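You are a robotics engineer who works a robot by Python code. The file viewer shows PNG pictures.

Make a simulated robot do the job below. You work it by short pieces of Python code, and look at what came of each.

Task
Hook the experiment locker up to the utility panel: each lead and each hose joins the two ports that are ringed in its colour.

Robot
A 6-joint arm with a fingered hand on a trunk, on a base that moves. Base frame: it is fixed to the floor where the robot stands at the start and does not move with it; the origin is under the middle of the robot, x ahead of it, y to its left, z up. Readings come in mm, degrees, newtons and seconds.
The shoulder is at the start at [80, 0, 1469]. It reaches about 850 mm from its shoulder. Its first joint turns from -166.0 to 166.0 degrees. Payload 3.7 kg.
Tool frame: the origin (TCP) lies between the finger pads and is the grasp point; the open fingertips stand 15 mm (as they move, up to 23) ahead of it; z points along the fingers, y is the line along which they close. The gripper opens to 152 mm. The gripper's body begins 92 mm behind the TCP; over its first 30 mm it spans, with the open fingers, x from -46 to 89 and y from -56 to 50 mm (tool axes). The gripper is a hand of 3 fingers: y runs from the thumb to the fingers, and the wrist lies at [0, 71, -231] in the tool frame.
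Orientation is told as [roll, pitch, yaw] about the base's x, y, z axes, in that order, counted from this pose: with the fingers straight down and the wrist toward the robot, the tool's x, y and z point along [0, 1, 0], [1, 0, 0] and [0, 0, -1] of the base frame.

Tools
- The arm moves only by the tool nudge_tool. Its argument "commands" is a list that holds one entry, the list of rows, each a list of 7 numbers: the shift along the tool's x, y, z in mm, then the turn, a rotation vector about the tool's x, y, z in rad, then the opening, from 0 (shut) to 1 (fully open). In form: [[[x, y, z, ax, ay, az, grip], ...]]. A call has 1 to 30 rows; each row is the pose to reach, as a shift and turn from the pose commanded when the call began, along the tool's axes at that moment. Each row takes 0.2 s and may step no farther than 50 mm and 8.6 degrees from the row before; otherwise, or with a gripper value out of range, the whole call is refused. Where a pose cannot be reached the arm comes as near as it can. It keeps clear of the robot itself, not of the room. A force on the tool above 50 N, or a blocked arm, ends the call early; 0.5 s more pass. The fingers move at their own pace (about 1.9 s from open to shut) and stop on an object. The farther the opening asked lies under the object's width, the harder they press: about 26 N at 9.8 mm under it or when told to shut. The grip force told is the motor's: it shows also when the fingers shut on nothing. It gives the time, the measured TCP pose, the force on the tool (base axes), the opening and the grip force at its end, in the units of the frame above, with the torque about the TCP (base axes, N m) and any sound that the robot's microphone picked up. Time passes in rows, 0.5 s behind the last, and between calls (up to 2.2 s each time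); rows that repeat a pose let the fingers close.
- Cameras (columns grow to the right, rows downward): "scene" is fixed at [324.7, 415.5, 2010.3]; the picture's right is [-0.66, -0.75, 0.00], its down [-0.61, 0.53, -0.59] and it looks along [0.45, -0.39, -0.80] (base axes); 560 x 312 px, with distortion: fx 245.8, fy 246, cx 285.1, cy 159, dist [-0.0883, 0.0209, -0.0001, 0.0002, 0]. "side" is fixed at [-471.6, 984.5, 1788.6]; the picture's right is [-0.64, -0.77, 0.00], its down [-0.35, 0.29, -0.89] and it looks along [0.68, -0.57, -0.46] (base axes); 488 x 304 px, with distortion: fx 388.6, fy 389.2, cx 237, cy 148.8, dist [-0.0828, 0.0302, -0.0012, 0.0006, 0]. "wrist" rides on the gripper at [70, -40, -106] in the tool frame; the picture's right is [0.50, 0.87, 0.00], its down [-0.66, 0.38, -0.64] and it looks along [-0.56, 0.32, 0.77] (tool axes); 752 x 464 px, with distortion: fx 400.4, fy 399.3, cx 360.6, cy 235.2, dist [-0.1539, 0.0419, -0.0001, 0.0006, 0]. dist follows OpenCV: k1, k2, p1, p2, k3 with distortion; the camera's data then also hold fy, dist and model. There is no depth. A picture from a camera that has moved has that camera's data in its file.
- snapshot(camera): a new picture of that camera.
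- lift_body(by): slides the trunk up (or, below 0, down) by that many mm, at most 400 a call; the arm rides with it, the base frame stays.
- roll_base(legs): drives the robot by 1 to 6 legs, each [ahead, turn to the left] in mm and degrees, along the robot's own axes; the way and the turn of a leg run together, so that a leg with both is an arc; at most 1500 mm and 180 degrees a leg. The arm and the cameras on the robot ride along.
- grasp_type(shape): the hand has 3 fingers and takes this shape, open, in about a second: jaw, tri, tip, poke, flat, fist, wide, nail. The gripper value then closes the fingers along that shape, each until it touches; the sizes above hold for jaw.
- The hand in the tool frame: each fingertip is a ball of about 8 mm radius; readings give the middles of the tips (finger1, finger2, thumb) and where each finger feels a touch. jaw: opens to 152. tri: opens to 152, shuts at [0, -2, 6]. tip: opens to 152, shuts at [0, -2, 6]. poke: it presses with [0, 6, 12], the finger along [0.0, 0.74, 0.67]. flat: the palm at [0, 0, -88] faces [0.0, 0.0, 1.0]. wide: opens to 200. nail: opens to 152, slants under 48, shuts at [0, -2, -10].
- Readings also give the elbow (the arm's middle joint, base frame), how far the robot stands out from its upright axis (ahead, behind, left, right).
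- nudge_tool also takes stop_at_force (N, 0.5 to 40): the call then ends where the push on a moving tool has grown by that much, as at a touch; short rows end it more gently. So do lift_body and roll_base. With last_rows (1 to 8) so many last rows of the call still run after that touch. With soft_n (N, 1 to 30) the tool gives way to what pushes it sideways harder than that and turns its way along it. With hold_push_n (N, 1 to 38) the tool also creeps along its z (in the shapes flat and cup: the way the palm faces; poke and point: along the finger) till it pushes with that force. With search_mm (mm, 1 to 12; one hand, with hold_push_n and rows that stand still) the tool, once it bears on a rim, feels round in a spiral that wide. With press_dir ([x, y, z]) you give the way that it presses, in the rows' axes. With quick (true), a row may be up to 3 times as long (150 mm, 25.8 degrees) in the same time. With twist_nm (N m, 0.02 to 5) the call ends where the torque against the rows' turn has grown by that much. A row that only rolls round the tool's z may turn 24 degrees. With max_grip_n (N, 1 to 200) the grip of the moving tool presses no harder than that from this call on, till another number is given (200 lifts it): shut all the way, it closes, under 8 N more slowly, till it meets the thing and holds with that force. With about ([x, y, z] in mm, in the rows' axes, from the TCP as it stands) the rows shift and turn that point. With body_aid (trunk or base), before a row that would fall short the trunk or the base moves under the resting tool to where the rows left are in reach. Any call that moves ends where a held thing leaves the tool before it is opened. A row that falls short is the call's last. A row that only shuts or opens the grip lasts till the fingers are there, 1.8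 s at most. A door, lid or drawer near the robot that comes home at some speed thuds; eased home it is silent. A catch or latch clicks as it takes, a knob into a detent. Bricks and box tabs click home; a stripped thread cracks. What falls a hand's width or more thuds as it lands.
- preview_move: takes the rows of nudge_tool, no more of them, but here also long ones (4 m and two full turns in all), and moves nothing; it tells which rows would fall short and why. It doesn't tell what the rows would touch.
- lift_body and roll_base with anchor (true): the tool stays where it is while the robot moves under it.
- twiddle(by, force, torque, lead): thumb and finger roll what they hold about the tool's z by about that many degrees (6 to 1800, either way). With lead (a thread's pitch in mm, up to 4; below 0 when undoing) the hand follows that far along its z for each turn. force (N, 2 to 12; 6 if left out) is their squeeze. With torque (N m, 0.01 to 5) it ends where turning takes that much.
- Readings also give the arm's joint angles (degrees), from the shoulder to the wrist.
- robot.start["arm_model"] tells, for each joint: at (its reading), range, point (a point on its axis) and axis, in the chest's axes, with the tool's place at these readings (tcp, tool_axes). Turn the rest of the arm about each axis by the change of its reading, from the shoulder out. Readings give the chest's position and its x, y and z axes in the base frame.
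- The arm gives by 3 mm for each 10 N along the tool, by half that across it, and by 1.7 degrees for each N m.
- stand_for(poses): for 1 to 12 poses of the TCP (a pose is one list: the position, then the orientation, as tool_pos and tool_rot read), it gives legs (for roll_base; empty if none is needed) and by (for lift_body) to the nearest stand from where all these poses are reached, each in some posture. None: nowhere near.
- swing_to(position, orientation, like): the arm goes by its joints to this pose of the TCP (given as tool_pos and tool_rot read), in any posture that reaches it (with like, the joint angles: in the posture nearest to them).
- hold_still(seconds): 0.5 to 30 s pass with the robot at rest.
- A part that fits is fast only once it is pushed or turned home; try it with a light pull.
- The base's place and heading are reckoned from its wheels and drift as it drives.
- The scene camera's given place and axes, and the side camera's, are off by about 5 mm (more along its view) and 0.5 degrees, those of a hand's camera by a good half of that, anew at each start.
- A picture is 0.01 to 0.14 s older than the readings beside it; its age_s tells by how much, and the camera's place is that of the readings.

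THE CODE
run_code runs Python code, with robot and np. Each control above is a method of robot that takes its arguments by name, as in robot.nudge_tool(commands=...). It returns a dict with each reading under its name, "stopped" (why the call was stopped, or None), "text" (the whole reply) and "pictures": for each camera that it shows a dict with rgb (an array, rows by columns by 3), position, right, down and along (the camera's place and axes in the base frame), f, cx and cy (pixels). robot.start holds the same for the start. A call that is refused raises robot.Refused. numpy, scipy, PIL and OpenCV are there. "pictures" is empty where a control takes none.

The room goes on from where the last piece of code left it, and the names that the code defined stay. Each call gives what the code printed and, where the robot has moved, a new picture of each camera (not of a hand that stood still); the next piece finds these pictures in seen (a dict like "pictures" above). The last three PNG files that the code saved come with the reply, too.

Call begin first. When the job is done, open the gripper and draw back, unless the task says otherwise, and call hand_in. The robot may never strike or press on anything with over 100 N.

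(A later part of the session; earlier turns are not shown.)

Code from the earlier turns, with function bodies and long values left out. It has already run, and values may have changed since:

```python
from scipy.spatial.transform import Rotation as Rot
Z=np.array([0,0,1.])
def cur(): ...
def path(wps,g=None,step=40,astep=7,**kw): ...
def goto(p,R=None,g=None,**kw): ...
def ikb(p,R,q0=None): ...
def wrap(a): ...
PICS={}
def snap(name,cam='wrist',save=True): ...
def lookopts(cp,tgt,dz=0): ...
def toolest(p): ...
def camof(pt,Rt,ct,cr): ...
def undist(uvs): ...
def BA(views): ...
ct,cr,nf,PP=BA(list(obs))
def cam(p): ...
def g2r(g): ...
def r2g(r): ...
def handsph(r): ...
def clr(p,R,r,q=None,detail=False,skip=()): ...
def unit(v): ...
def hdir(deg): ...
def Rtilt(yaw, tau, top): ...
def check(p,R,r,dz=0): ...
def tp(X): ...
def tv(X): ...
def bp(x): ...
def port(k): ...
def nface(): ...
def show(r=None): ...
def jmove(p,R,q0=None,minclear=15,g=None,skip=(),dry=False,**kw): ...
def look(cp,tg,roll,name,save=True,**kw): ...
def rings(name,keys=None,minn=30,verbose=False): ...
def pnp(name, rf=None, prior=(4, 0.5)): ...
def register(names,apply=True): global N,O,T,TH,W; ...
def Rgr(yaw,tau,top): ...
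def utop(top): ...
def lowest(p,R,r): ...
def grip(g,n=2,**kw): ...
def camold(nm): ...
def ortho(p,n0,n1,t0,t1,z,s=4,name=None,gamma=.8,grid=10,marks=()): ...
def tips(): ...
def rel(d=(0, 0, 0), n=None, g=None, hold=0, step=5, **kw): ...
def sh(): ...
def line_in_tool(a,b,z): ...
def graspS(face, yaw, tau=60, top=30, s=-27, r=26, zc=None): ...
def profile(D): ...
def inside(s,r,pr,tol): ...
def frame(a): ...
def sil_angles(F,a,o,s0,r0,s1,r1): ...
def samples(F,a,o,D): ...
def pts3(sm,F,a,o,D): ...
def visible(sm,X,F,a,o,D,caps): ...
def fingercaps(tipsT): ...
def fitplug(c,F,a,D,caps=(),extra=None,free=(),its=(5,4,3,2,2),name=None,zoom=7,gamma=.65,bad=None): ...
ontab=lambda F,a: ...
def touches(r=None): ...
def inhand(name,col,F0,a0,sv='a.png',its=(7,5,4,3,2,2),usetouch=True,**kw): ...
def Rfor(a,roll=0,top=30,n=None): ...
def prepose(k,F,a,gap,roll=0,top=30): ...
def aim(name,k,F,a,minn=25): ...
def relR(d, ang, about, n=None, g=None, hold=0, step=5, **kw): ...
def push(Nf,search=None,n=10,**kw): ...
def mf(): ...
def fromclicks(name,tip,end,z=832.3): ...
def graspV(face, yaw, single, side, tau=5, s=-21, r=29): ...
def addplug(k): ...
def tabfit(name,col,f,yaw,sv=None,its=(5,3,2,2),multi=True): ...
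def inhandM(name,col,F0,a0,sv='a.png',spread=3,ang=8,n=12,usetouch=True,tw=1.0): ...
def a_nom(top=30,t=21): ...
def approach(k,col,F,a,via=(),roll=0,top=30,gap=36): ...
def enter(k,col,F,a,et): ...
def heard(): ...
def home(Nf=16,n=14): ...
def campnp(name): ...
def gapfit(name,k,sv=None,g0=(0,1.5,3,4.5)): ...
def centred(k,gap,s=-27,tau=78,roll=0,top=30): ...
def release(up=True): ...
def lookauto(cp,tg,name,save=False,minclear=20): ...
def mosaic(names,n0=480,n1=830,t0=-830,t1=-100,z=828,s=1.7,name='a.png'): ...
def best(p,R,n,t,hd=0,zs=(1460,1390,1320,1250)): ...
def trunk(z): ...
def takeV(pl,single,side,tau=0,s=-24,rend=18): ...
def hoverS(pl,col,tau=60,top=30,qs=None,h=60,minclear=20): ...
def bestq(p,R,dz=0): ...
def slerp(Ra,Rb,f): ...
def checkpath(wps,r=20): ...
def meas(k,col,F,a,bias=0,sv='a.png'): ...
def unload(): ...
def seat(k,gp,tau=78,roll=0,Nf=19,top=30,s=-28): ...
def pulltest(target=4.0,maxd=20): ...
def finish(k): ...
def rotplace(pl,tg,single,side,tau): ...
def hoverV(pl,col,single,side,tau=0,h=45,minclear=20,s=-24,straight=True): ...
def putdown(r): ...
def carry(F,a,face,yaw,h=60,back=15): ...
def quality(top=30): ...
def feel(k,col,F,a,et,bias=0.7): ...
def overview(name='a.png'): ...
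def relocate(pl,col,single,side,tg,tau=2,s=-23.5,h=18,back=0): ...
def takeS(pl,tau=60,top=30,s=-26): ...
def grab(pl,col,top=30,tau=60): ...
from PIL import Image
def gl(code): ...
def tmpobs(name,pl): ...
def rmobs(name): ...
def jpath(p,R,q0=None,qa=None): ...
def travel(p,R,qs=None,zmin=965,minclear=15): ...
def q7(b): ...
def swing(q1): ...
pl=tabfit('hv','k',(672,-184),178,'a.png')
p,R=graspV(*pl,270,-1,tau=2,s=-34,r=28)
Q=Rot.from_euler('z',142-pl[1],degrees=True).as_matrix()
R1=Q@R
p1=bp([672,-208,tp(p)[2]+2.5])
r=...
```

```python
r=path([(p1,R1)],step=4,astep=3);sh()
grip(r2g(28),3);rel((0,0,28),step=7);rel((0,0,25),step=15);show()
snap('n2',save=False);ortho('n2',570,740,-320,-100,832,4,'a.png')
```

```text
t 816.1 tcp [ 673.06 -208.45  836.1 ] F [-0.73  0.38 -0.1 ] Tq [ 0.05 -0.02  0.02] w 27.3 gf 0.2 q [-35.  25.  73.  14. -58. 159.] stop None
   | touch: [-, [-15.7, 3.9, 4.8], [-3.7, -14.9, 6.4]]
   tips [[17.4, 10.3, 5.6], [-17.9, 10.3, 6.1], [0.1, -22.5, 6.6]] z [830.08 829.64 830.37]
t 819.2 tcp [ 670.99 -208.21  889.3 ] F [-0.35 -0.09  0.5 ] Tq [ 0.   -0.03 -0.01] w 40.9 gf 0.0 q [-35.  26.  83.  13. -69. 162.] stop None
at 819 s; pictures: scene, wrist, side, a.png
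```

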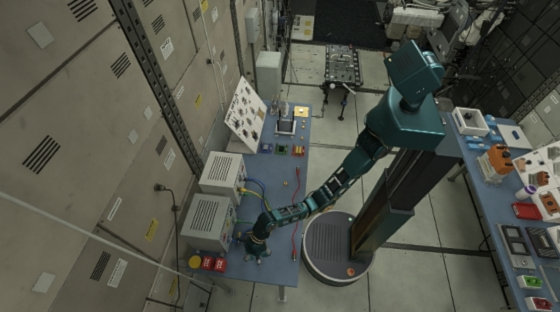

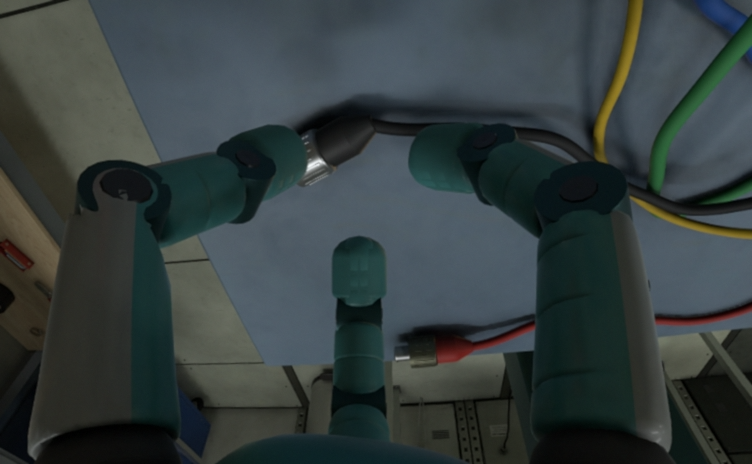

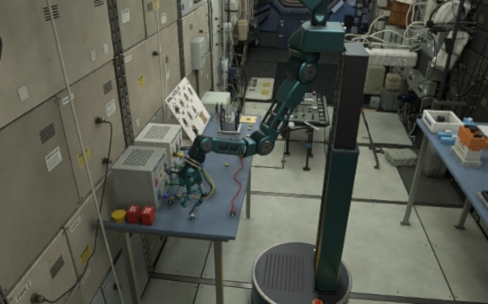

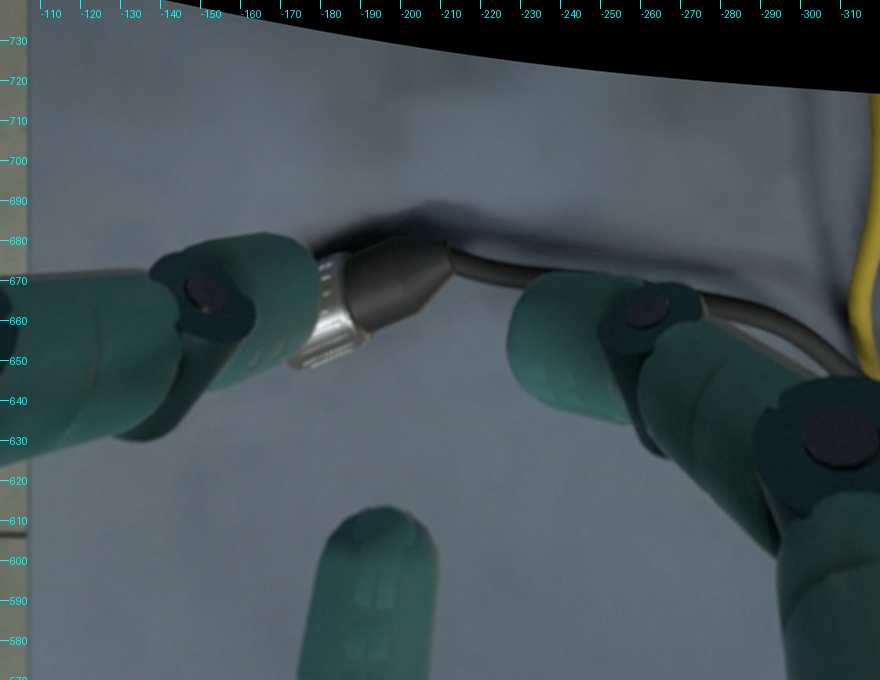

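```python
KL=tabfit('n2','k',(661,-171),110,'a.png');print(KL)
for dz in (0,25,50):
  for single,side in ((30,-1),(150,1),(270,-1),(30,1)):
    A,_=rotplace(KL,KL,single,side,2);o=[bestq(*A,dz)]
    for yw in (80,65,50):
        _,B=rotplace(KL,((630,-210),yw),single,side,2);o.append(bestq(*B,dz))
    print(dz,single,side,*o)
```

```text
k [ 659.54 -171.83  832.31] 112.4 pitch -0.5 62 0.82
(array([ 659.54, -171.83]), np.float64(112.41176866658684))
0 30 -1 (24, [-33, 50, 27, 37, -91, 65]) (25, [-31, 25, 75, 38, -90, 103]) (33, [-33, 21, 80, 34, -82, 118]) (39, [-36, 19, 84, 27, -74, 133])
0 150 1 (47, [-34, 31, 63, 32, -67, 125]) (7, [-37, 17, 87, 8, -64, 165]) None (16, [-44, 17, 87, -18, -67, -156])
0 270 -1 (15, [-43, 25, 73, -15, -59, -157]) (37, [-48, 20, 81, -35, -78, -123]) (29, [-50, 23, 76, -40, -86, -108]) (20, [-51, 28, 69, -42, -95, -95])
0 30 1 (33, [-47, 41, 46, -41, -82, -91]) (9, [-47, 36, 55, -39, -106, -69]) (3, [-47, 40, 48, -34, -112, -55]) None
25 30 -1 None (30, [-31, 25, 69, 38, -85, 100]) (38, [-33, 21, 75, 34, -77, 115]) (41, [-36, 19, 79, 27, -70, 131])
25 150 1 (51, [-34, 32, 57, 33, -62, 121]) (8, [-37, 16, 82, 9, -58, 164]) None (18, [-44, 16, 82, -19, -62, -154])
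25 270 -1 (16, [-43, 26, 67, -16, -53, -156]) (42, [-48, 20, 76, -36, -73, -120]) (33, [-50, 24, 71, -40, -82, -105]) (24, [-51, 28, 63, -42, -91, -91])
25 30 1 (33, [-47, 43, 35, -42, -76, -85]) (14, [-47, 37, 47, -38, -101, -65]) (9, [-47, 42, 38, -32, -106, -50]) (9, [-46, 48, 26, -24, -106, -34])
50 30 -1 None (34, [-31, 25, 63, 38, -81, 96]) (42, [-33, 22, 69, 35, -73, 111]) (44, [-36, 19, 73, 28, -65, 128])
50 150 1 (46, [-34, 33, 48, 35, -57, 117]) (9, [-37, 17, 76, 10, -53, 163]) None (20, [-44, 17, 76, -20, -56, -152])
50 270 -1 (19, [-43, 26, 60, -18, -48, -153]) (46, [-48, 21, 70, -37, -69, -116]) (37, [-50, 24, 64, -41, -78, -101]) (29, [-51, 29, 56, -42, -86, -87])
50 30 1 None (21, [-47, 40, 36, -37, -94, -60]) (12, [-47, 50, 14, -31, -92, -42]) None
at 819 s; pictures: a.png
```

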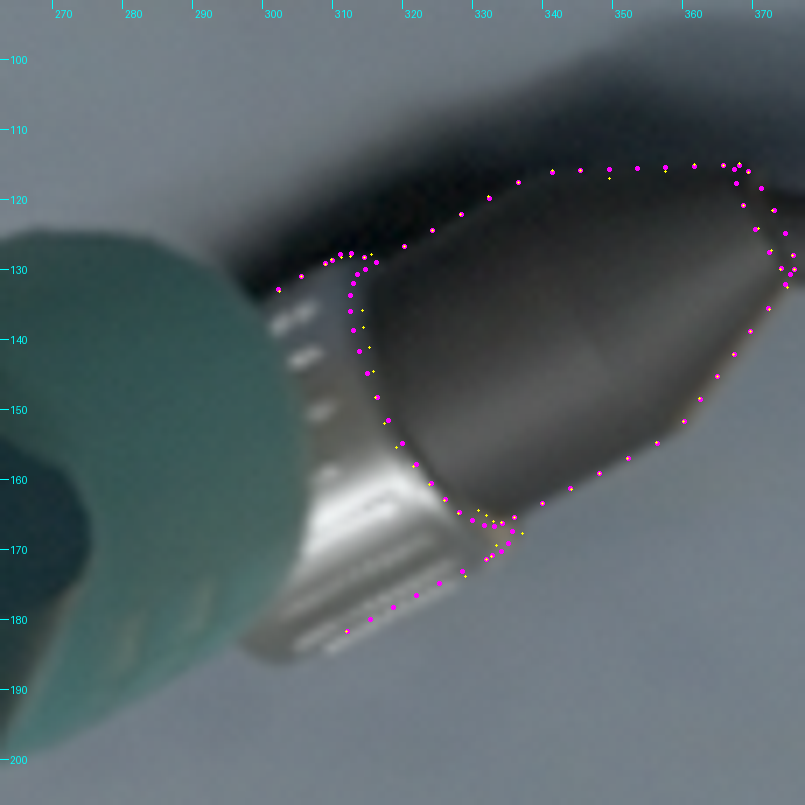

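```python
rel((0,0,25),step=12);trunk(1345)
pl=hoverV(KL,'k',30,-1,tau=2,h=60,straight=True,minclear=15);print(pl)
```

```text
t 821.1 tcp [ 672.26 -209.48  903.7 ] F [-0.06 -0.22  0.5 ] Tq [ 0.01  0.   -0.02] w 40.9 gf 0.1 q [-35.  27.  87.  12. -74. 163.] stop None
grasp (19, [-32, 47, 36, 37, -96, 68]) (6, [-32, 45, 54, 39, -109, 78]) {'table': (-1.0, 17)}
path clear 40.6 (array([ 671.74, -208.64,  903.19]), {}) margin 6 max step 6 end [ -32.   45.   54.   39. -109.   78.]
t 825.3 tcp [ 665.32 -195.21  893.3 ] F [-0.15  0.13  0.8 ] Tq [-0.01  0.01  0.02] w 40.9 gf 0.0 q [ -32.   45.   52.   38. -107.   76.] stop None
t 826.2 tcp [ 662.66 -195.92  863.2 ] F [-0.01  0.14  0.3 ] Tq [0.03 0.   0.  ] w 40.9 gf 0.1 q [ -32.   45.   45.   38. -102.   73.] stop None
k [ 658.57 -171.64  832.16] 113.0 pitch 0.8 85 0.87
(array([ 658.57, -171.64]), np.float64(113.01413144486155))
at 826 s; pictures: scene, wrist, side, a.png
```

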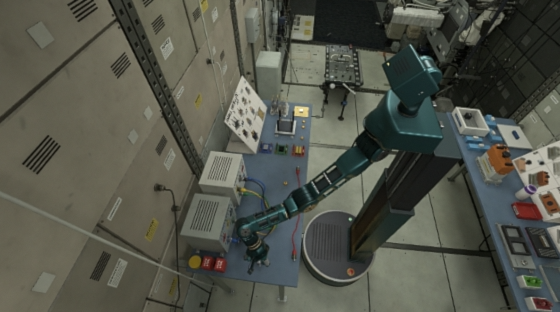

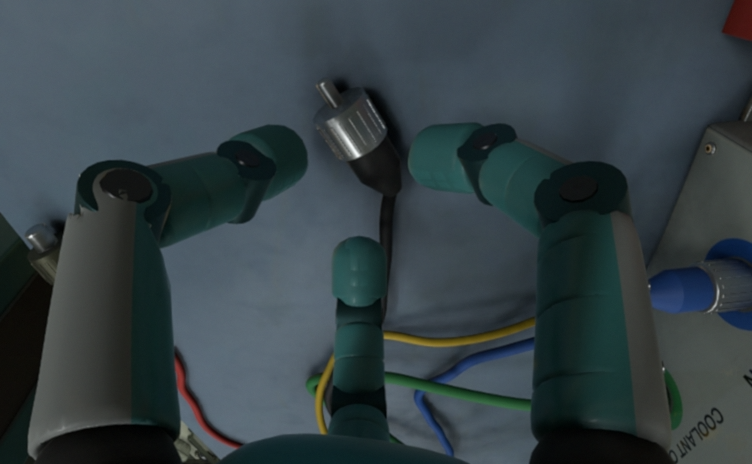

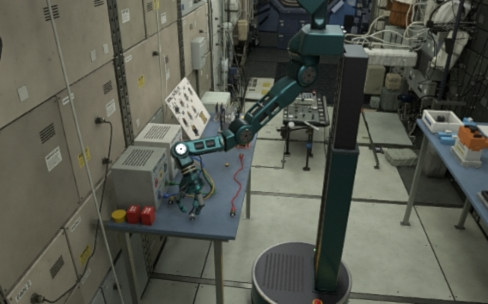

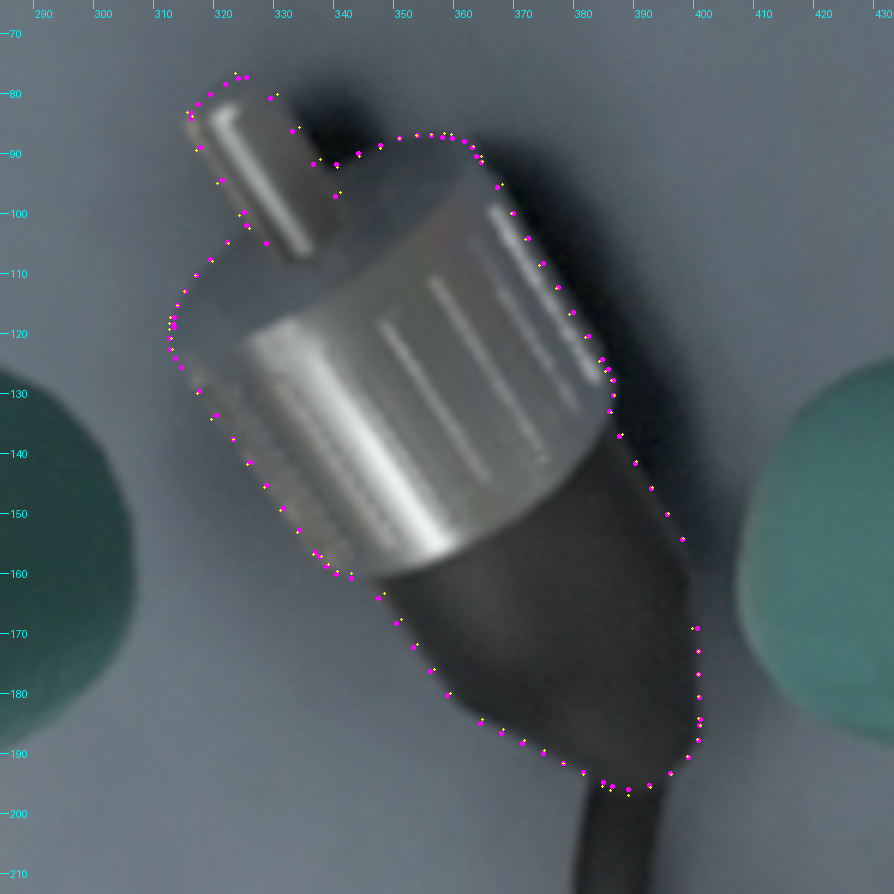

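```python
ok=relocate(pl,'k',30,-1,((636,-200),50));print(ok)
```

```text
t 829.6 tcp [ 662.16 -195.74  835.  ] F [-0.88  0.52  2.8 ] Tq [-0.02  0.05  0.  ] w 41.0 gf 0.0 q [-32.  48.  34.  37. -95.  67.] stop None
   | mean force: [0.02, -0.7, 2.35]
   | touch: [-, [-26.4, 10.0, 14.4], [-4.9, -30.7, 15.1]]
   tips [[24.1, 14.4, 6.0], [-23.8, 14.4, 5.9], [-0.4, -28.2, 6.1]] z [829.9  828.66 828.45]
t 831.1 tcp [ 662.5 -195.5  834.6] F [-0.51  0.18  2.3 ] Tq [-0.02  0.01  0.03] w 25.9 gf 1.1 q [-32.  48.  34.  37. -95.  67.] stop None
   | mean force: [-0.13, 0.02, 1.02]
   | touch: [[14.3, 6.7, 4.9], [-7.7, 9.0, 5.0], [5.2, -14.6, 3.7]]
   tips [[18.9, 10.5, 5.7], [-13.2, 8.0, 4.3], [-0.8, -18.6, 4.6]] z [829.65 830.05 829.65]
t 833.5 tcp [ 662.76 -195.06  835.1 ] F [-2.19 -0.05  4.6 ] Tq [ 0.04 -0.06 -0.01] w 21.7 gf 12.2 q [-32.  48.  34.  37. -95.  67.] stop None
   | mean force: [-0.44, -1.05, 3.88]
   | touch: [[17.4, 8.4, 7.7], [-6.8, 7.2, 2.8], [2.7, -7.9, 3.2]]
   tips [[20.0, 10.5, 7.0], [-10.4, 5.9, 2.8], [0.6, -11.1, 3.2]] z [828.85 832.11 831.72]
t 835.6 tcp [ 663.26 -195.25  848.8 ] F [-0.31 -0.8  -0.2 ] Tq [-0.04  0.02 -0.01] w 19.0 gf 2.7 q [-32.  46.  39.  37. -99.  70.] stop None
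   | mean force: [-0.37, 0.12, -0.02]
   | touch: [[13.4, 7.5, 7.4], [-7.6, 9.5, 6.1], [4.2, -13.8, 5.4]]
   tips [[19.1, 12.0, 7.7], [-14.2, 8.6, 6.6], [-0.4, -16.8, 6.6]] z [841.85 841.96 841.9 ]
t 836.5 tcp [ 663.13 -195.4   848.6 ] F [-0.52 -0.88 -0.5 ] Tq [ 0.03 -0.01 -0.03] w 18.0 gf 7.2 q [-32.  46.  39.  37. -99.  70.] stop None
   | mean force: [0.18, -0.19, -0.23]
   | touch: [[14.8, 8.1, 6.3], [-6.3, 6.6, 4.4], [2.4, -10.4, 3.8]]
F [ 21.24 -15.96   3.89] a [ 0.64 -0.77  0.  ] off z 89.9 toward -51 {'n': 45, 'rms': 0.5868298575972921, 'sd': array([0.19, 0.11, 0.54, 0.72, 0.21])} touch s,r [(-22.7, 10.6), (-34.9, 6.9), (-16.3, 11.0)]
path clear 10.2 (array([ 614.51, -215.69,  846.5 ]), {'table': (10.2, 26)}) margin 14 max step 7 end [-35.  22.  85.  31. -82. 127.]
t 840.0 tcp [ 615.83 -216.    845.8 ] F [-0.8   0.45  1.2 ] Tq [-0.01  0.02  0.  ] w 17.8 gf 7.4 q [-35.  22.  84.  31. -82. 126.] stop None
   | touch: [[14.8, 8.4, 6.9], [-6.5, 6.3, 4.9], [3.1, -10.0, 4.6]]
   tips [[19.0, 10.9, 7.5], [-11.6, 7.4, 5.4], [0.1, -12.6, 3.8]] z [839.13 840.19 841.74]
t 841.5 tcp [ 614.16 -216.52  838.2 ] F [-0.58  0.25  0.8 ] Tq [0.02 0.01 0.05] w 17.8 gf 7.5 q [-35.  22.  83.  31. -80. 125.] stop None
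   | touch: [[15.8, 8.9, 7.3], [-5.3, 7.1, 5.1], [3.2, -10.8, 4.6]]
   tips [[19.0, 10.9, 7.5], [-11.6, 7.4, 5.4], [0.1, -12.6, 3.8]] z [831.53 832.59 834.14]
t 845.6 tcp [ 614.16 -216.66  898.1 ] F [ 0.5  -0.04  0.  ] Tq [-0.02  0.02  0.02] w 44.0 gf 0.2 q [-35.  24.  93.  30. -90. 131.] stop None
True
at 846 s; pictures: scene, wrist, side, b.png, a.png
```

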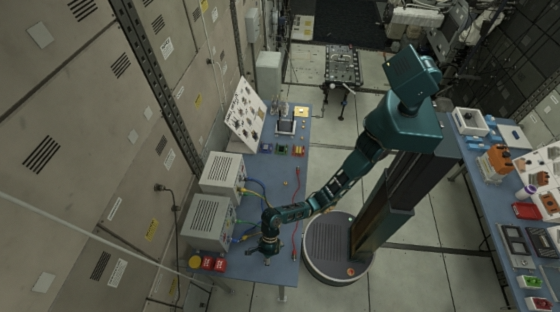

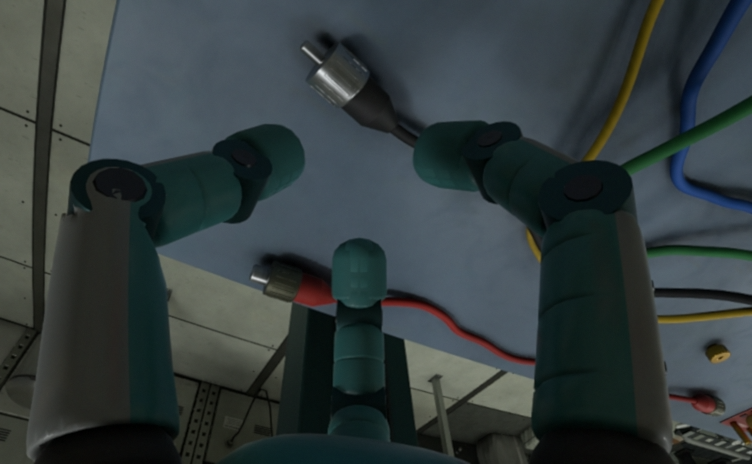

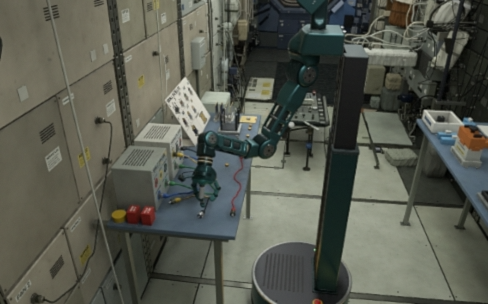

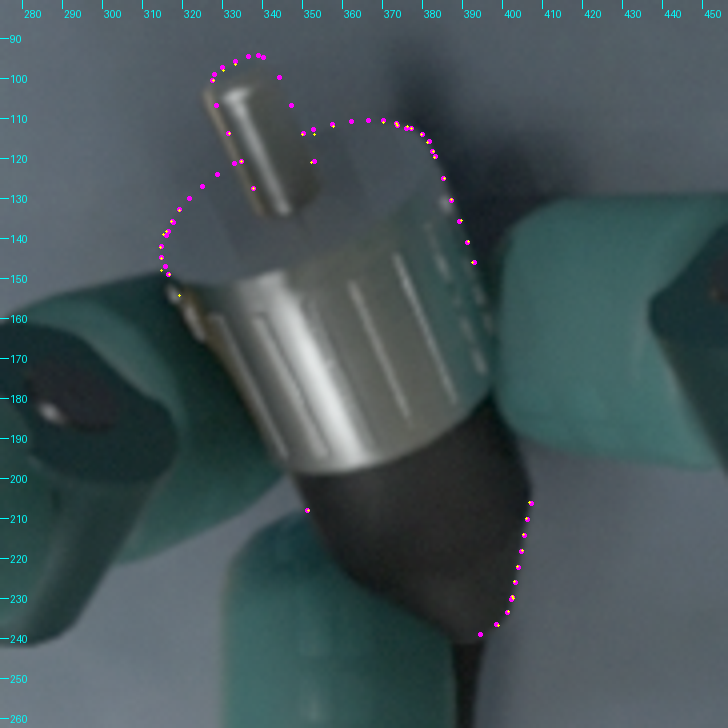

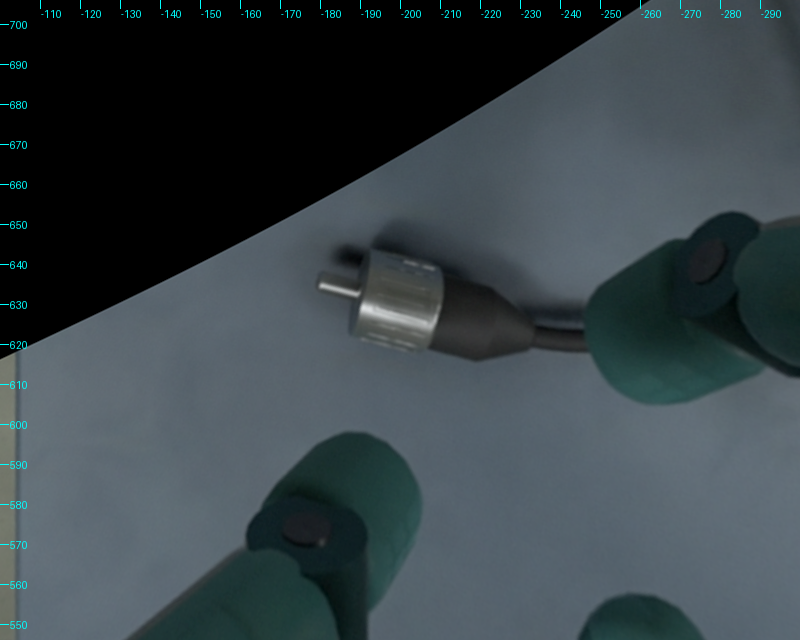

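```python
KL=tabfit('n2','k',*fromclicks('n2',(306,44),(393,127)),'a.png');print(KL)
p,R=graspS(*KL,tau=60,top=30,r=27);print(clr(p,R,27,detail=True))
for dz in (40,67,90,110): print(dz,bestq(p,R,dz),bestq(p+70*Z,R,dz))
```

```text
len 53.84124037360962
k [ 633.11 -189.87  831.94] 74.9 pitch 1.8 82 0.77
(array([ 633.11, -189.87]), np.float64(74.87759691588546))
{'table': (-0.4, 15)}
40 (19, [-17, 19, 62, 46, -96, -18]) (8, [-17, 17, 81, 49, -107, -6])
67 (24, [-17, 21, 53, 46, -91, -24]) (12, [-17, 17, 75, 48, -103, -11])
90 (30, [-17, 24, 41, 46, -85, -30]) (15, [-17, 18, 69, 47, -100, -15])
110 (22, [-17, 30, 24, 47, -78, -38]) (19, [-17, 19, 62, 46, -96, -18])
at 846 s; pictures: a.png
```

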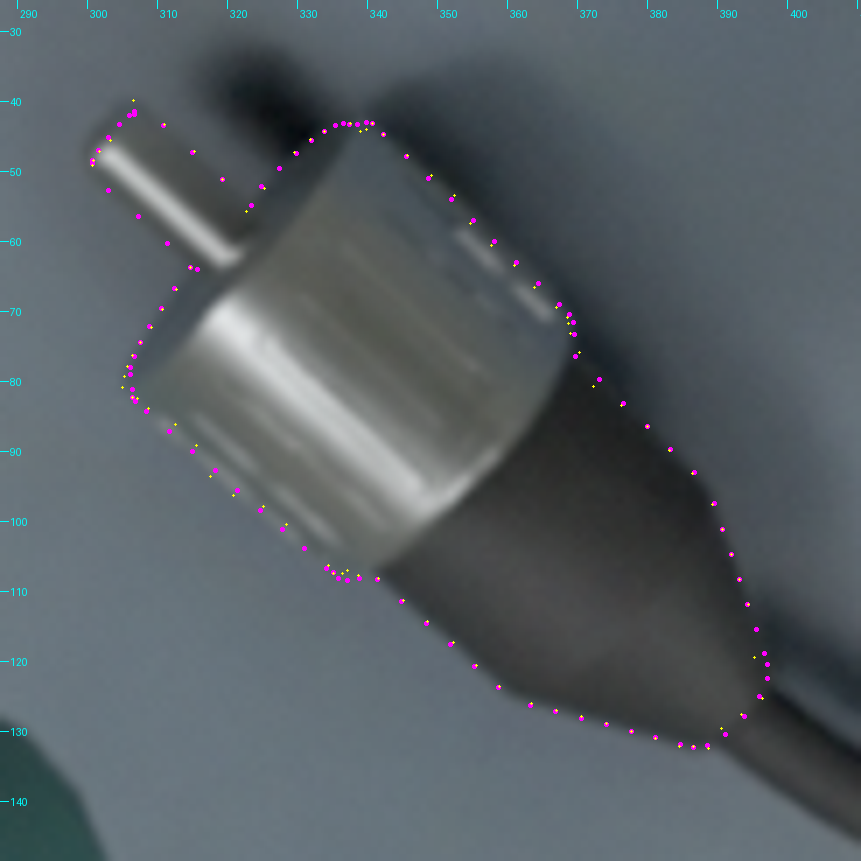

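```python
trunk(1425);grip(r2g(27))
p,R=graspS(*KL,tau=60,top=30,r=27);b=bestq(p+100*Z,R);print(b)
travel(p+100*Z,R,q7(b),zmin=895);show()
pl=hoverS(KL,'k',h=70,minclear=15);print(pl)
```

```text
t 847.1 tcp [ 614.84 -216.05  977.7 ] F [ 0.65 -0.32  0.2 ] Tq [ 0.02 -0.03  0.01] w 44.0 gf 0.0 q [-35.  24.  92.  30. -90. 131.] stop None
(9, [-17, 17, 78, 48, -106, -8])
lowest over cables 908
t 854.2 tcp [ 626.24 -214.72  945.5 ] F [-0.07 -0.07 -0.8 ] Tq [0. 0. 0.] w 37.8 gf 0.1 q [ -17.   16.   78.   48. -105.   -8.] stop None
grasp (27, [-17, 23, 46, 46, -88, -27]) {'table': (-0.4, 15)}
t 855.1 tcp [ 626.94 -214.54  916.8 ] F [-0.49 -0.1   0.  ] Tq [ 0.01  0.   -0.03] w 37.8 gf 0.2 q [ -17.   17.   70.   47. -100.  -14.] stop None
t 856.5 tcp [ 625.96 -214.73  863.2 ] F [0.3  0.94 0.3 ] Tq [0.01 0.01 0.  ] w 37.8 gf 0.0 q [-17.  21.  53.  46. -91. -24.] stop None
k [ 631.63 -191.18  832.34] 75.1 pitch -2.9 77 0.85
(array([ 631.63, -191.18]), np.float64(75.0605099852962))
at 857 s; pictures: scene, wrist, side, a.png
```

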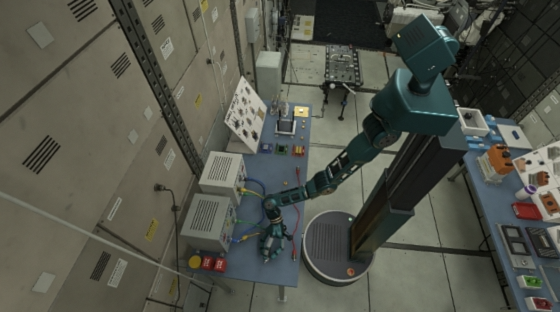

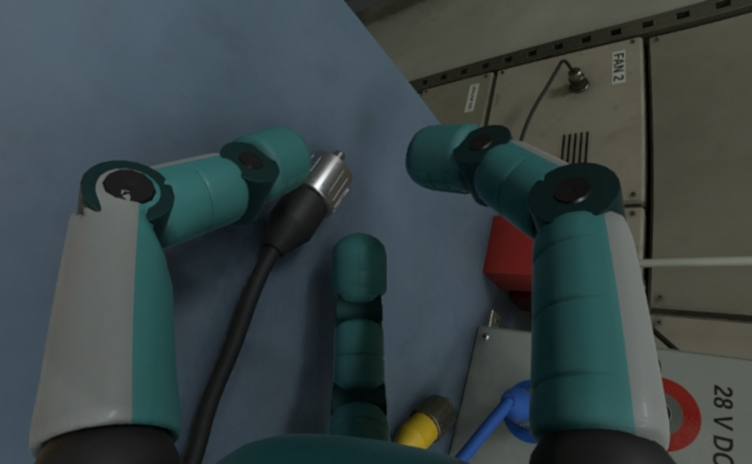

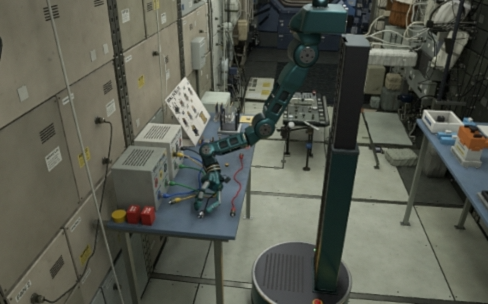

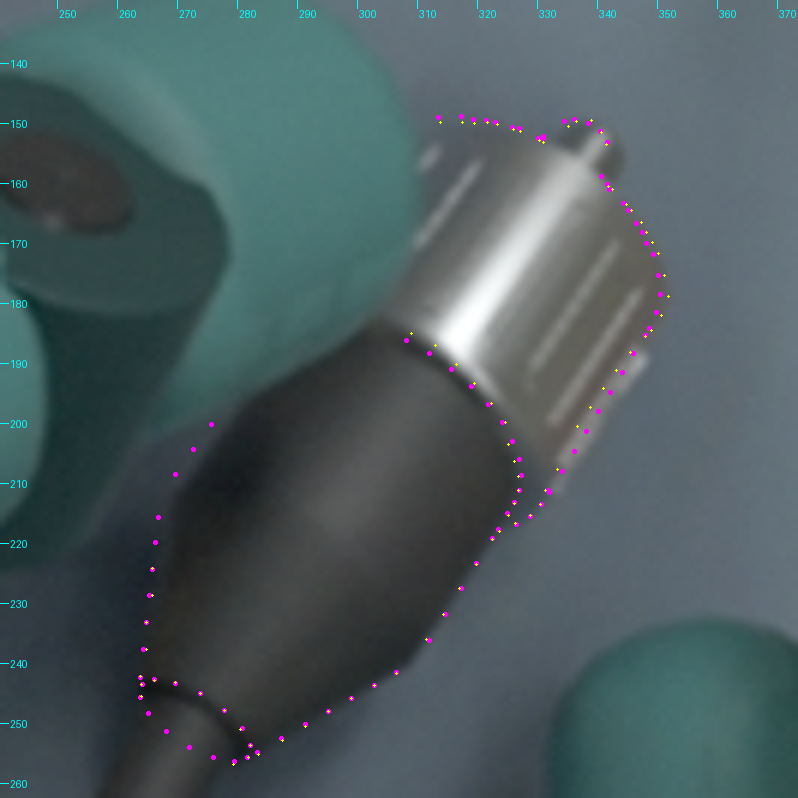

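```python
pl=(pl[0]+np.array([0.4,0.3]),pl[1])
res=grab(pl,'k');print(res)
```

```text
t 860.6 tcp [ 626.7  -214.05  843.4 ] F [ 0.1  -0.49  5.6 ] Tq [0.03 0.07 0.02] w 35.9 gf 0.0 q [-17.  24.  43.  46. -86. -29.] stop None
   | mean force: [-0.14, -0.43, 4.62]
   | touch: [-, [-31.3, 12.3, 10.2], [-5.1, -27.9, 14.6]]
   tips [[23.1, 13.8, 6.1], [-22.6, 12.8, 6.0], [-0.3, -26.5, 6.0]] z [863.75 829.13 828.54]
t 862.6 tcp [ 626.05 -212.67  841.3 ] F [-0.26  0.91  5.  ] Tq [-0.01  0.02 -0.01] w 27.7 gf 0.9 q [-17.  24.  41.  46. -85. -30.] stop None
   | mean force: [-0.76, -0.13, 4.48]
   | touch: [-, [-40.4, 14.1, -5.2], [-5.2, -20.2, 13.9]]
t 866.3 tcp [ 625.25 -213.57  840.5 ] F [-0.27 -0.16  2.6 ] Tq [0.06 0.04 0.03] w 25.1 gf 16.4 q [-17.  24.  41.  46. -85. -30.] stop None
   | mean force: [-0.78, 0.13, 3.24]
   | touch: [[5.9, 3.1, 8.2], [-12.2, 3.9, 4.3], [-3.6, -14.5, 5.2]]
   tips [[9.5, 5.0, 1.9], [-15.3, 9.2, 5.1], [0.2, -18.5, 5.0]] z [848.87 830.56 830.03]
{'top': 10.7, 'pair': 31.7, 'drop': 19.6, 'nt': 3}
t 873.3 tcp [ 624.75 -212.04  878.9 ] F [-0.81  0.59  0.5 ] Tq [ 0.01 -0.01 -0.04] w 24.7 gf 15.9 q [-18.  19.  59.  46. -93. -21.] stop None
   | mean force: [-0.11, 0.27, -0.32]
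   | touch: [[4.6, 2.3, 5.0], [-12.7, 3.5, 3.9], [-3.2, -14.3, 4.4]]
   tips [[8.5, 4.5, 2.2], [-15.3, 9.1, 4.8], [0.2, -18.5, 5.0]] z [886.14 869.11 868.39]
{'top': 9.6, 'pair': 31.7, 'drop': 18.5, 'nt': 3}
good hold True
F [ 3.52  0.18 27.41] a [0.35 0.19 0.92] off z 23.5 toward 28 {'n': 47, 'rms': 0.6230887952859633, 'sd': array([0.17, 0.16, 0.4 , 0.38, 0.23])} touch s,r [(-19.8, 10.8), (-26.7, 10.8), (-26.2, 10.0)]
(array([ 3.52,  0.18, 27.41]), array([0.35, 0.19, 0.92]))
at 873 s; pictures: scene, wrist, side, b.png
```

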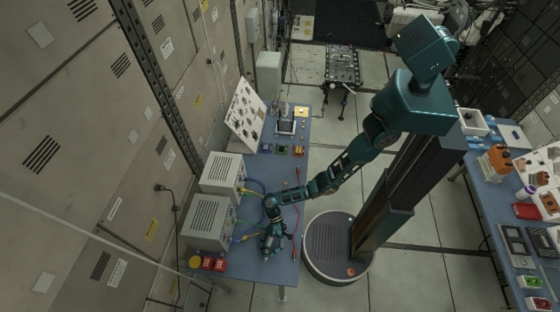

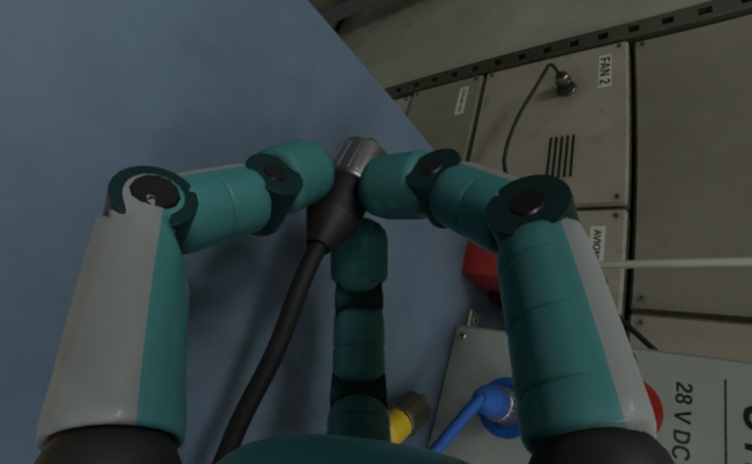

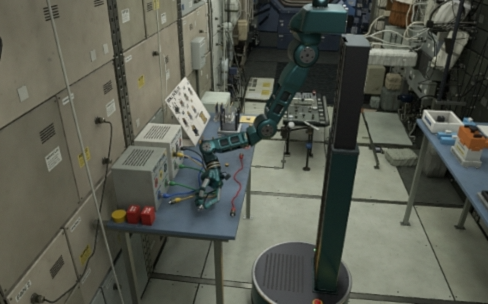

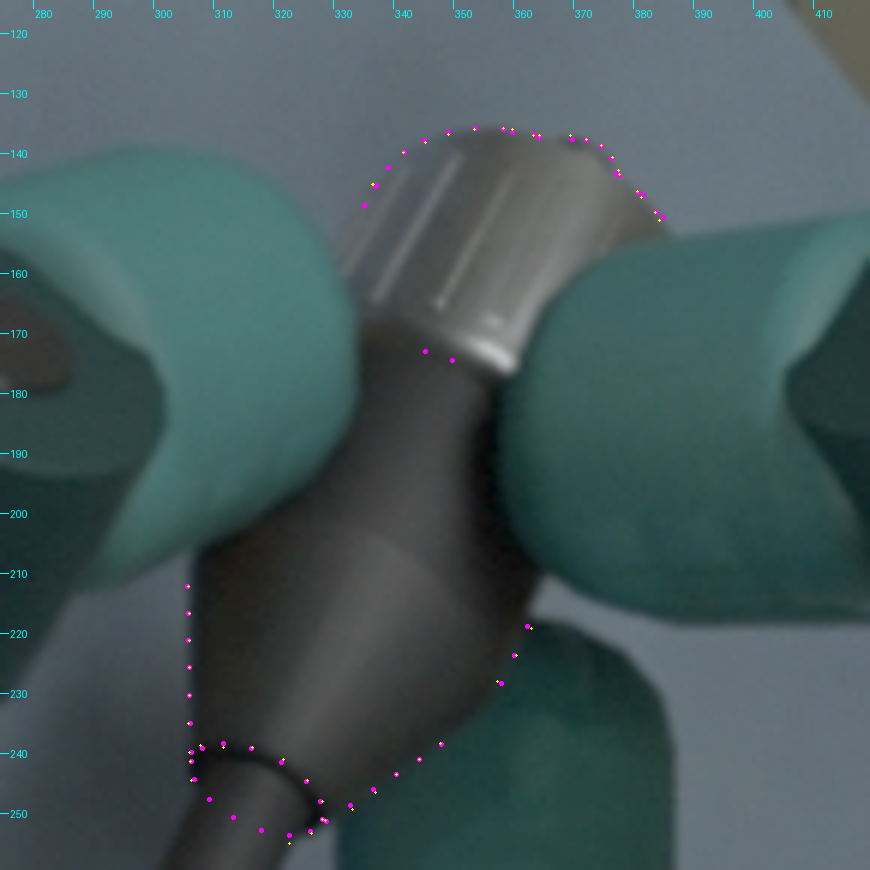

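```python
F,a=res
pc,Rcur=cur();pp,Rp=prepose('Uk',F,a,50)
via=[(bp([630,-235,925]),slerp(Rcur,Rp,0.2)),(bp([660,-295,955]),slerp(Rcur,Rp,0.6)),(bp([700,-345,965]),slerp(Rcur,Rp,0.92)),(bp([720,-360,962]),Rp)]
c=checkpath(via+[(pp,Rp)])
if c>8:
    out=approach('Uk','k',F,a,via=via)
    if out: F,a,et=out;print(F,a,et,np.linalg.norm(F-ct));quality()
```

```text
path clear 45.3 (array([ 626.06, -217.78,  890.42]), {}) margin 13 max step 10 end [-19.   0.  97.  26. -50.  49.]
at port [-16.53   8.26   0.    86.55  29.12 -49.18  45.36] 0.03 {'util': (4.0, 8)}
t 879.0 tcp [ 759.5  -367.05  949.1 ] F [ 1.65 -0.4  -1.3 ] Tq [ 0.01  0.03 -0.01] w 24.7 gf 16.0 q [-18.   3.  93.  27. -49.  48.] stop None
   | touch: [[2.7, 2.9, 4.8], [-13.6, 4.3, 4.2], [-2.5, -14.0, 5.6]]
   tips [[8.8, 4.9, 1.8], [-15.3, 9.1, 4.8], [0.2, -18.5, 5.0]] z [957.6  939.33 938.65]
F [ 3.32  0.52 27.57] a [0.35 0.2  0.92] off z 23.5 toward 30 {'n': 52, 'rms': 0.8678694794247909, 'sd': array([0.16, 0.12, 0.4 , 0.35, 0.17])} touch s,r [(-20.6, 9.9), (-26.6, 11.9), (-25.0, 10.1)]
rings ['Uk'] corr [ 0.13 -0.34  1.   -0.03  0.02 -0.07] 
 face->port [33.97  2.52  0.87]  tip->port [23.97  2.65  0.91]  turn needed [ 0.   -0.24  1.  ]
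F [ 3.39  0.42 27.39] a [0.34 0.2  0.92] off z 23.0 toward 30 {'n': 49, 'rms': 0.9079019139417721, 'sd': array([0.2 , 0.16, 0.45, 0.41, 0.26])} touch s,r [(-20.9, 9.4), (-25.8, 10.9), (-26.3, 9.7)]
rings ['Uk', 'Uy'] corr [ 0.66  0.26 -0.2   0.01 -0.09 -0.02] 
 face->port [17.2  -0.37  0.21]  tip->port [ 7.2  -0.36  0.3 ]  turn needed [ 0.   -0.51  0.31]
[ 3.39  0.42 27.39] [0.34 0.2  0.92] [ 7.2  -0.36  0.3 ] 154.83006826246182
{'top': 10.1, 'pair': 31.7, 'drop': 19.0, 'nt': 3}
at 880 s; pictures: scene, wrist, side, a.png
```

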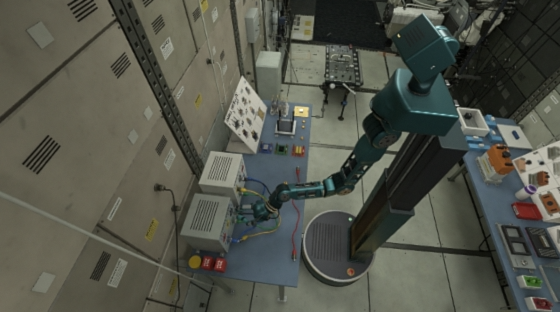

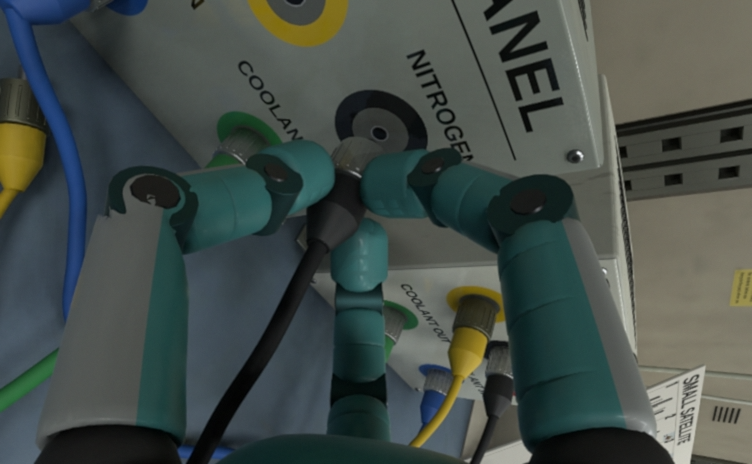

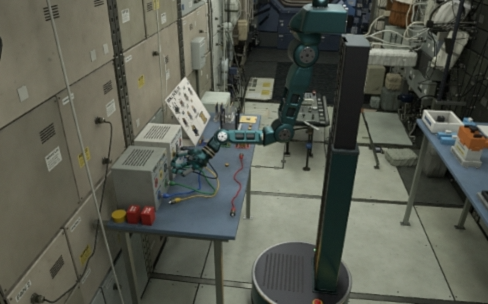

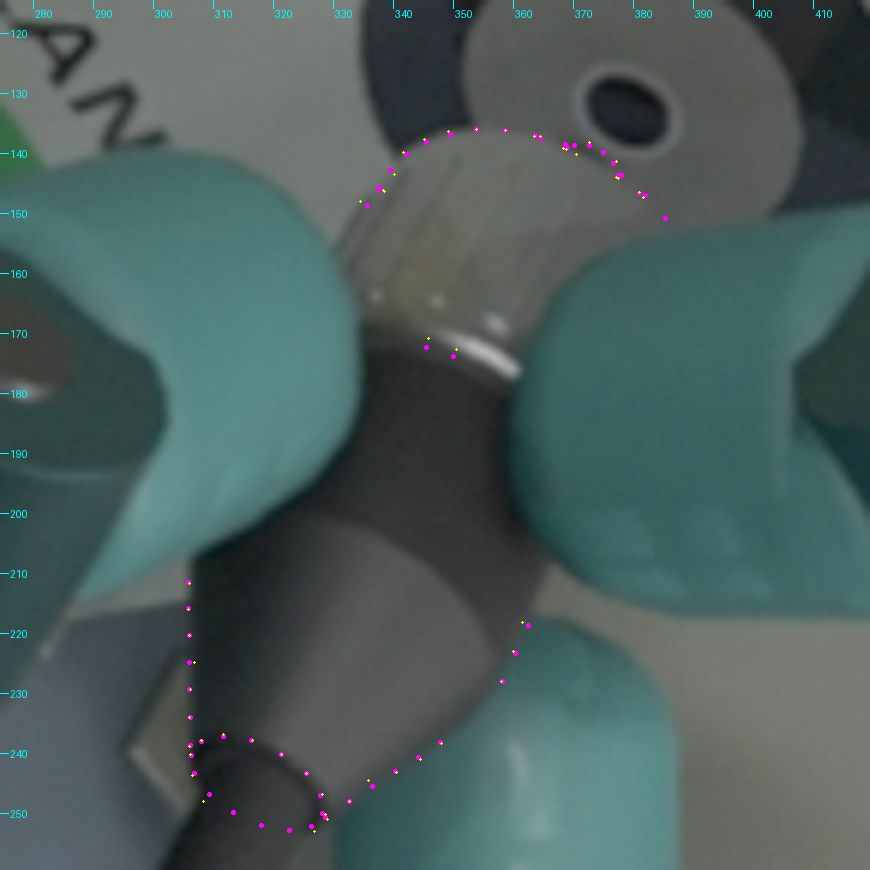

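```python
F,a,et=feel('Uk','k',F,a,et,bias=1.1)
if et[0]<-0.9:
    push(11,n=12);sh();h=heard();print(h)
    F,a,et=meas('Uk','k',F,a,1.0);quality()
```

```text
F [ 3.68  0.22 26.85] a [0.34 0.19 0.92] off z 23.1 toward 30 {'n': 51, 'rms': 0.7334486262039964, 'sd': array([0.18, 0.11, 0.4 , 0.35, 0.17])} touch s,r [(-19.7, 8.4), (-25.9, 11.0), (-25.6, 9.4)]
rings ['Uk', 'Uy'] corr [-0.4   0.15 -0.02  0.   -0.08 -0.04] 
 face->port [13.3   0.23  0.18]  tip->port [3.3  0.21 0.28]  turn needed [ 0.   -0.54  0.16]
t 885.5 tcp [ 785.67 -365.11  953.2 ] F [-2.02  0.74 -1.4 ] Tq [0.03 0.08 0.03] w 24.7 gf 23.1 q [-16.   7.  88.  30. -50.  45.] stop stopped in row 16: the force on the tool changed by as much as was asked; the commanded pose now lies on the row's line, as far along as the tool got
   | mean force: [-4.23, -2.59, 0.86]
   | touch: [[3.3, 1.9, 3.8], [-13.6, 5.3, 3.3], [-3.5, -13.3, 3.4]]
   | stopped in row 16: the force on the tool changed by as much as was asked; the commanded pose now lies on the row's line, as far along as the tool got
F [ 1.96 -0.36 27.6 ] a [0.31 0.17 0.94] off z 20.7 toward 28 {'n': 47, 'rms': 0.7969989413290695, 'sd': array([0.2 , 0.12, 0.46, 0.4 , 0.17])} touch s,r [(-21.5, 10.6), (-26.6, 12.5), (-26.5, 9.0)]
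rings ['Uy'] corr [-0.31  0.08 -0.19  0.    0.03  0.01] 
 face->port [ 7.78 -0.03 -0.75]  tip->port [-2.2  -0.16 -0.19]  turn needed [ 0.01 -3.2  -0.52]
{'top': 8.3, 'pair': 30.4, 'drop': 17.3, 'nt': 3}
t 888.5 tcp [ 788.42 -364.89  952.3 ] F [-9.47  0.96 -0.5 ] Tq [ 0.02  0.11 -0.01] w 25.9 gf 22.8 q [-16.   8.  86.  30. -50.  44.] stop None
   | mean force: [-6.5, -5.59, -0.53]
   | touch: [[2.9, 2.3, 4.5], [-13.0, 3.8, 3.4], [-2.9, -13.6, 3.9]]
   tips [[7.3, 4.0, 2.5], [-15.3, 9.1, 4.8], [-0.6, -17.5, 3.6]] z [958.87 942.52 942.25]
[]
F [ 2.08 -0.47 26.93] a [0.32 0.17 0.93] off z 21.1 toward 27 {'n': 42, 'rms': 0.7044942479377264, 'sd': array([0.26, 0.13, 0.47, 0.49, 0.22])} touch s,r [(-20.2, 10.2), (-26.1, 11.0), (-25.3, 9.5)]
rings ['Uy'] corr [-0.61 -0.65 -0.01 -0.02  0.02 -0.01] 
 face->port [ 4.39 -0.02 -0.58]  tip->port [-5.59 -0.22 -0.03]  turn needed [ 0.01 -3.12 -0.9 ]
{'top': 8.3, 'pair': 30.4, 'drop': 17.3, 'nt': 3}
at 888 s; pictures: scene, wrist, side, a.png
```

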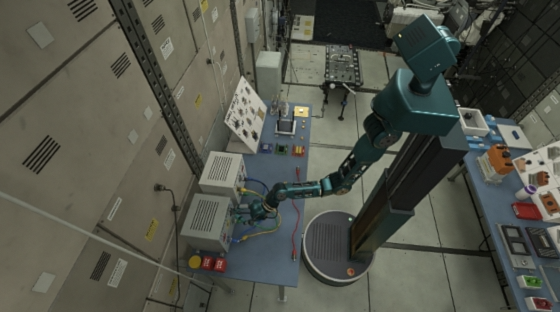

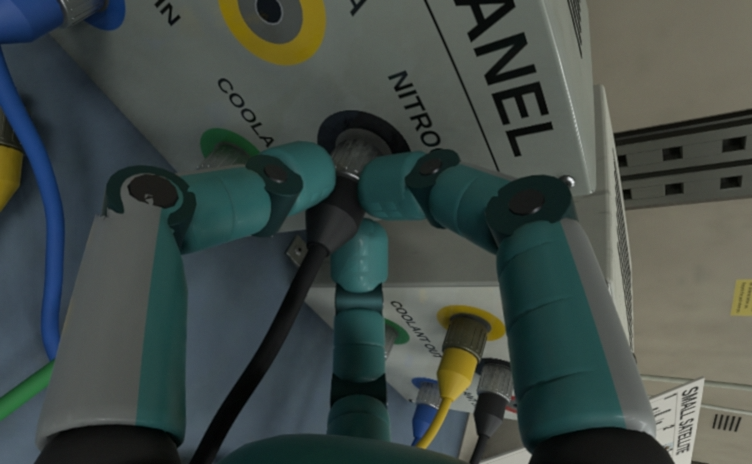

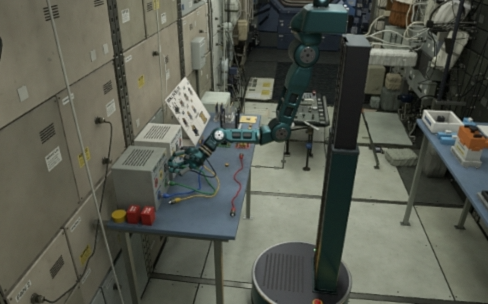

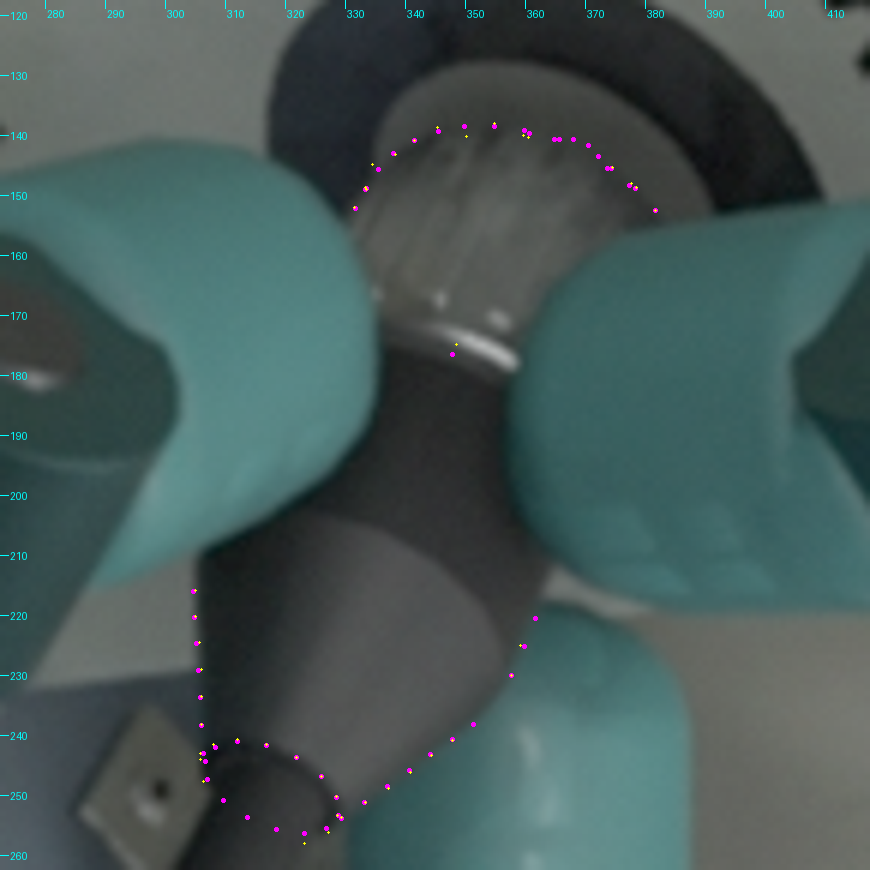

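```python
unload();grip(r2g(25),2);show()
snap('m2',save=False);gp=gapfit('m2','Uk','b.png',g0=(3,4.5,6))
p,R=centred('Uk',4.4,s=-28);q,e=ikb(p,R);print(q,e,clr(p,R,27,q,True))
if e<1 and clr(p,R,27,q)>2 and 2<gp<7:
    h=seat('Uk',gp);print(h)
```

```text
t 891.6 tcp [ 787.93 -366.33  953.4 ] F [ 0.43 -0.12 -2.7 ] Tq [ 0.06  0.04 -0.02] w 25.9 gf 23.1 q [-16.   8.  87.  30. -50.  44.] stop None
   | mean force: [-0.1, 0.78, -2.3]
   | touch: [[3.4, 0.9, 4.6], [-12.3, 4.3, 3.8], [-2.8, -14.0, 4.2]]
t 892.9 tcp [ 788.36 -366.31  954.3 ] F [ 0.21 -1.26 -0.1 ] Tq [-0.    0.01 -0.01] w 34.6 gf 0.1 q [-16.   8.  88.  30. -50.  44.] stop None
   | mean force: [-0.01, 0.2, -0.97]
Uk gap etc [ 5.07 -0.04  0.22] axis [ 1.   -0.03 -0.02] 51 0.8
[-17.58   4.06   0.    81.01  40.17 -31.74  27.25] 0.022495586256530187 {'util': (16.9, 8), 'Ug': (39.4, 25)}
[ 780.96 -364.48  943.43] [-17.61   3.94   0.    81.15  40.11 -31.74  27.33] 0.02 {'util': (17.6, 8), 'Ug': (39.6, 25)}
off [ 0.76 -0.71 -0.37]
t 898.0 tcp [ 782.6  -364.64  943.6 ] F [ 1.69  0.23 -0.3 ] Tq [ 0.04 -0.05  0.  ] w 24.8 gf 23.1 q [-17.   4.  80.  42. -31.  26.] stop None
   | mean force: [0.27, 0.26, -0.08]
   | touch: [[8.9, 4.8, 4.8], [-11.4, 5.3, 2.6], [0.2, -10.4, 4.0]]
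   tips [[13.0, 7.7, 3.9], [-14.1, 8.4, 3.8], [0.4, -15.9, 3.7]] z [957.56 934.98 935.38]
t 901.1 tcp [ 788.83 -364.58  943.  ] F [-20.81  -0.16   3.9 ] Tq [-0.01 -0.07 -0.04] w 26.3 gf 23.3 q [-17.   6.  77.  43. -32.  24.] stop None
   | mean force: [-11.29, -10.0, 2.79]
   | touch: [[9.2, 6.0, 4.6], [-9.9, 6.2, 1.2], [0.0, -10.5, 2.2]]
   | heard: snap
   tips [[12.7, 8.7, 3.3], [-13.7, 8.0, 3.3], [0.4, -15.9, 3.7]] z [957.31 934.65 934.75]
['heard: snap']
at 901 s; pictures: scene, wrist, side, b.png, a.png
```

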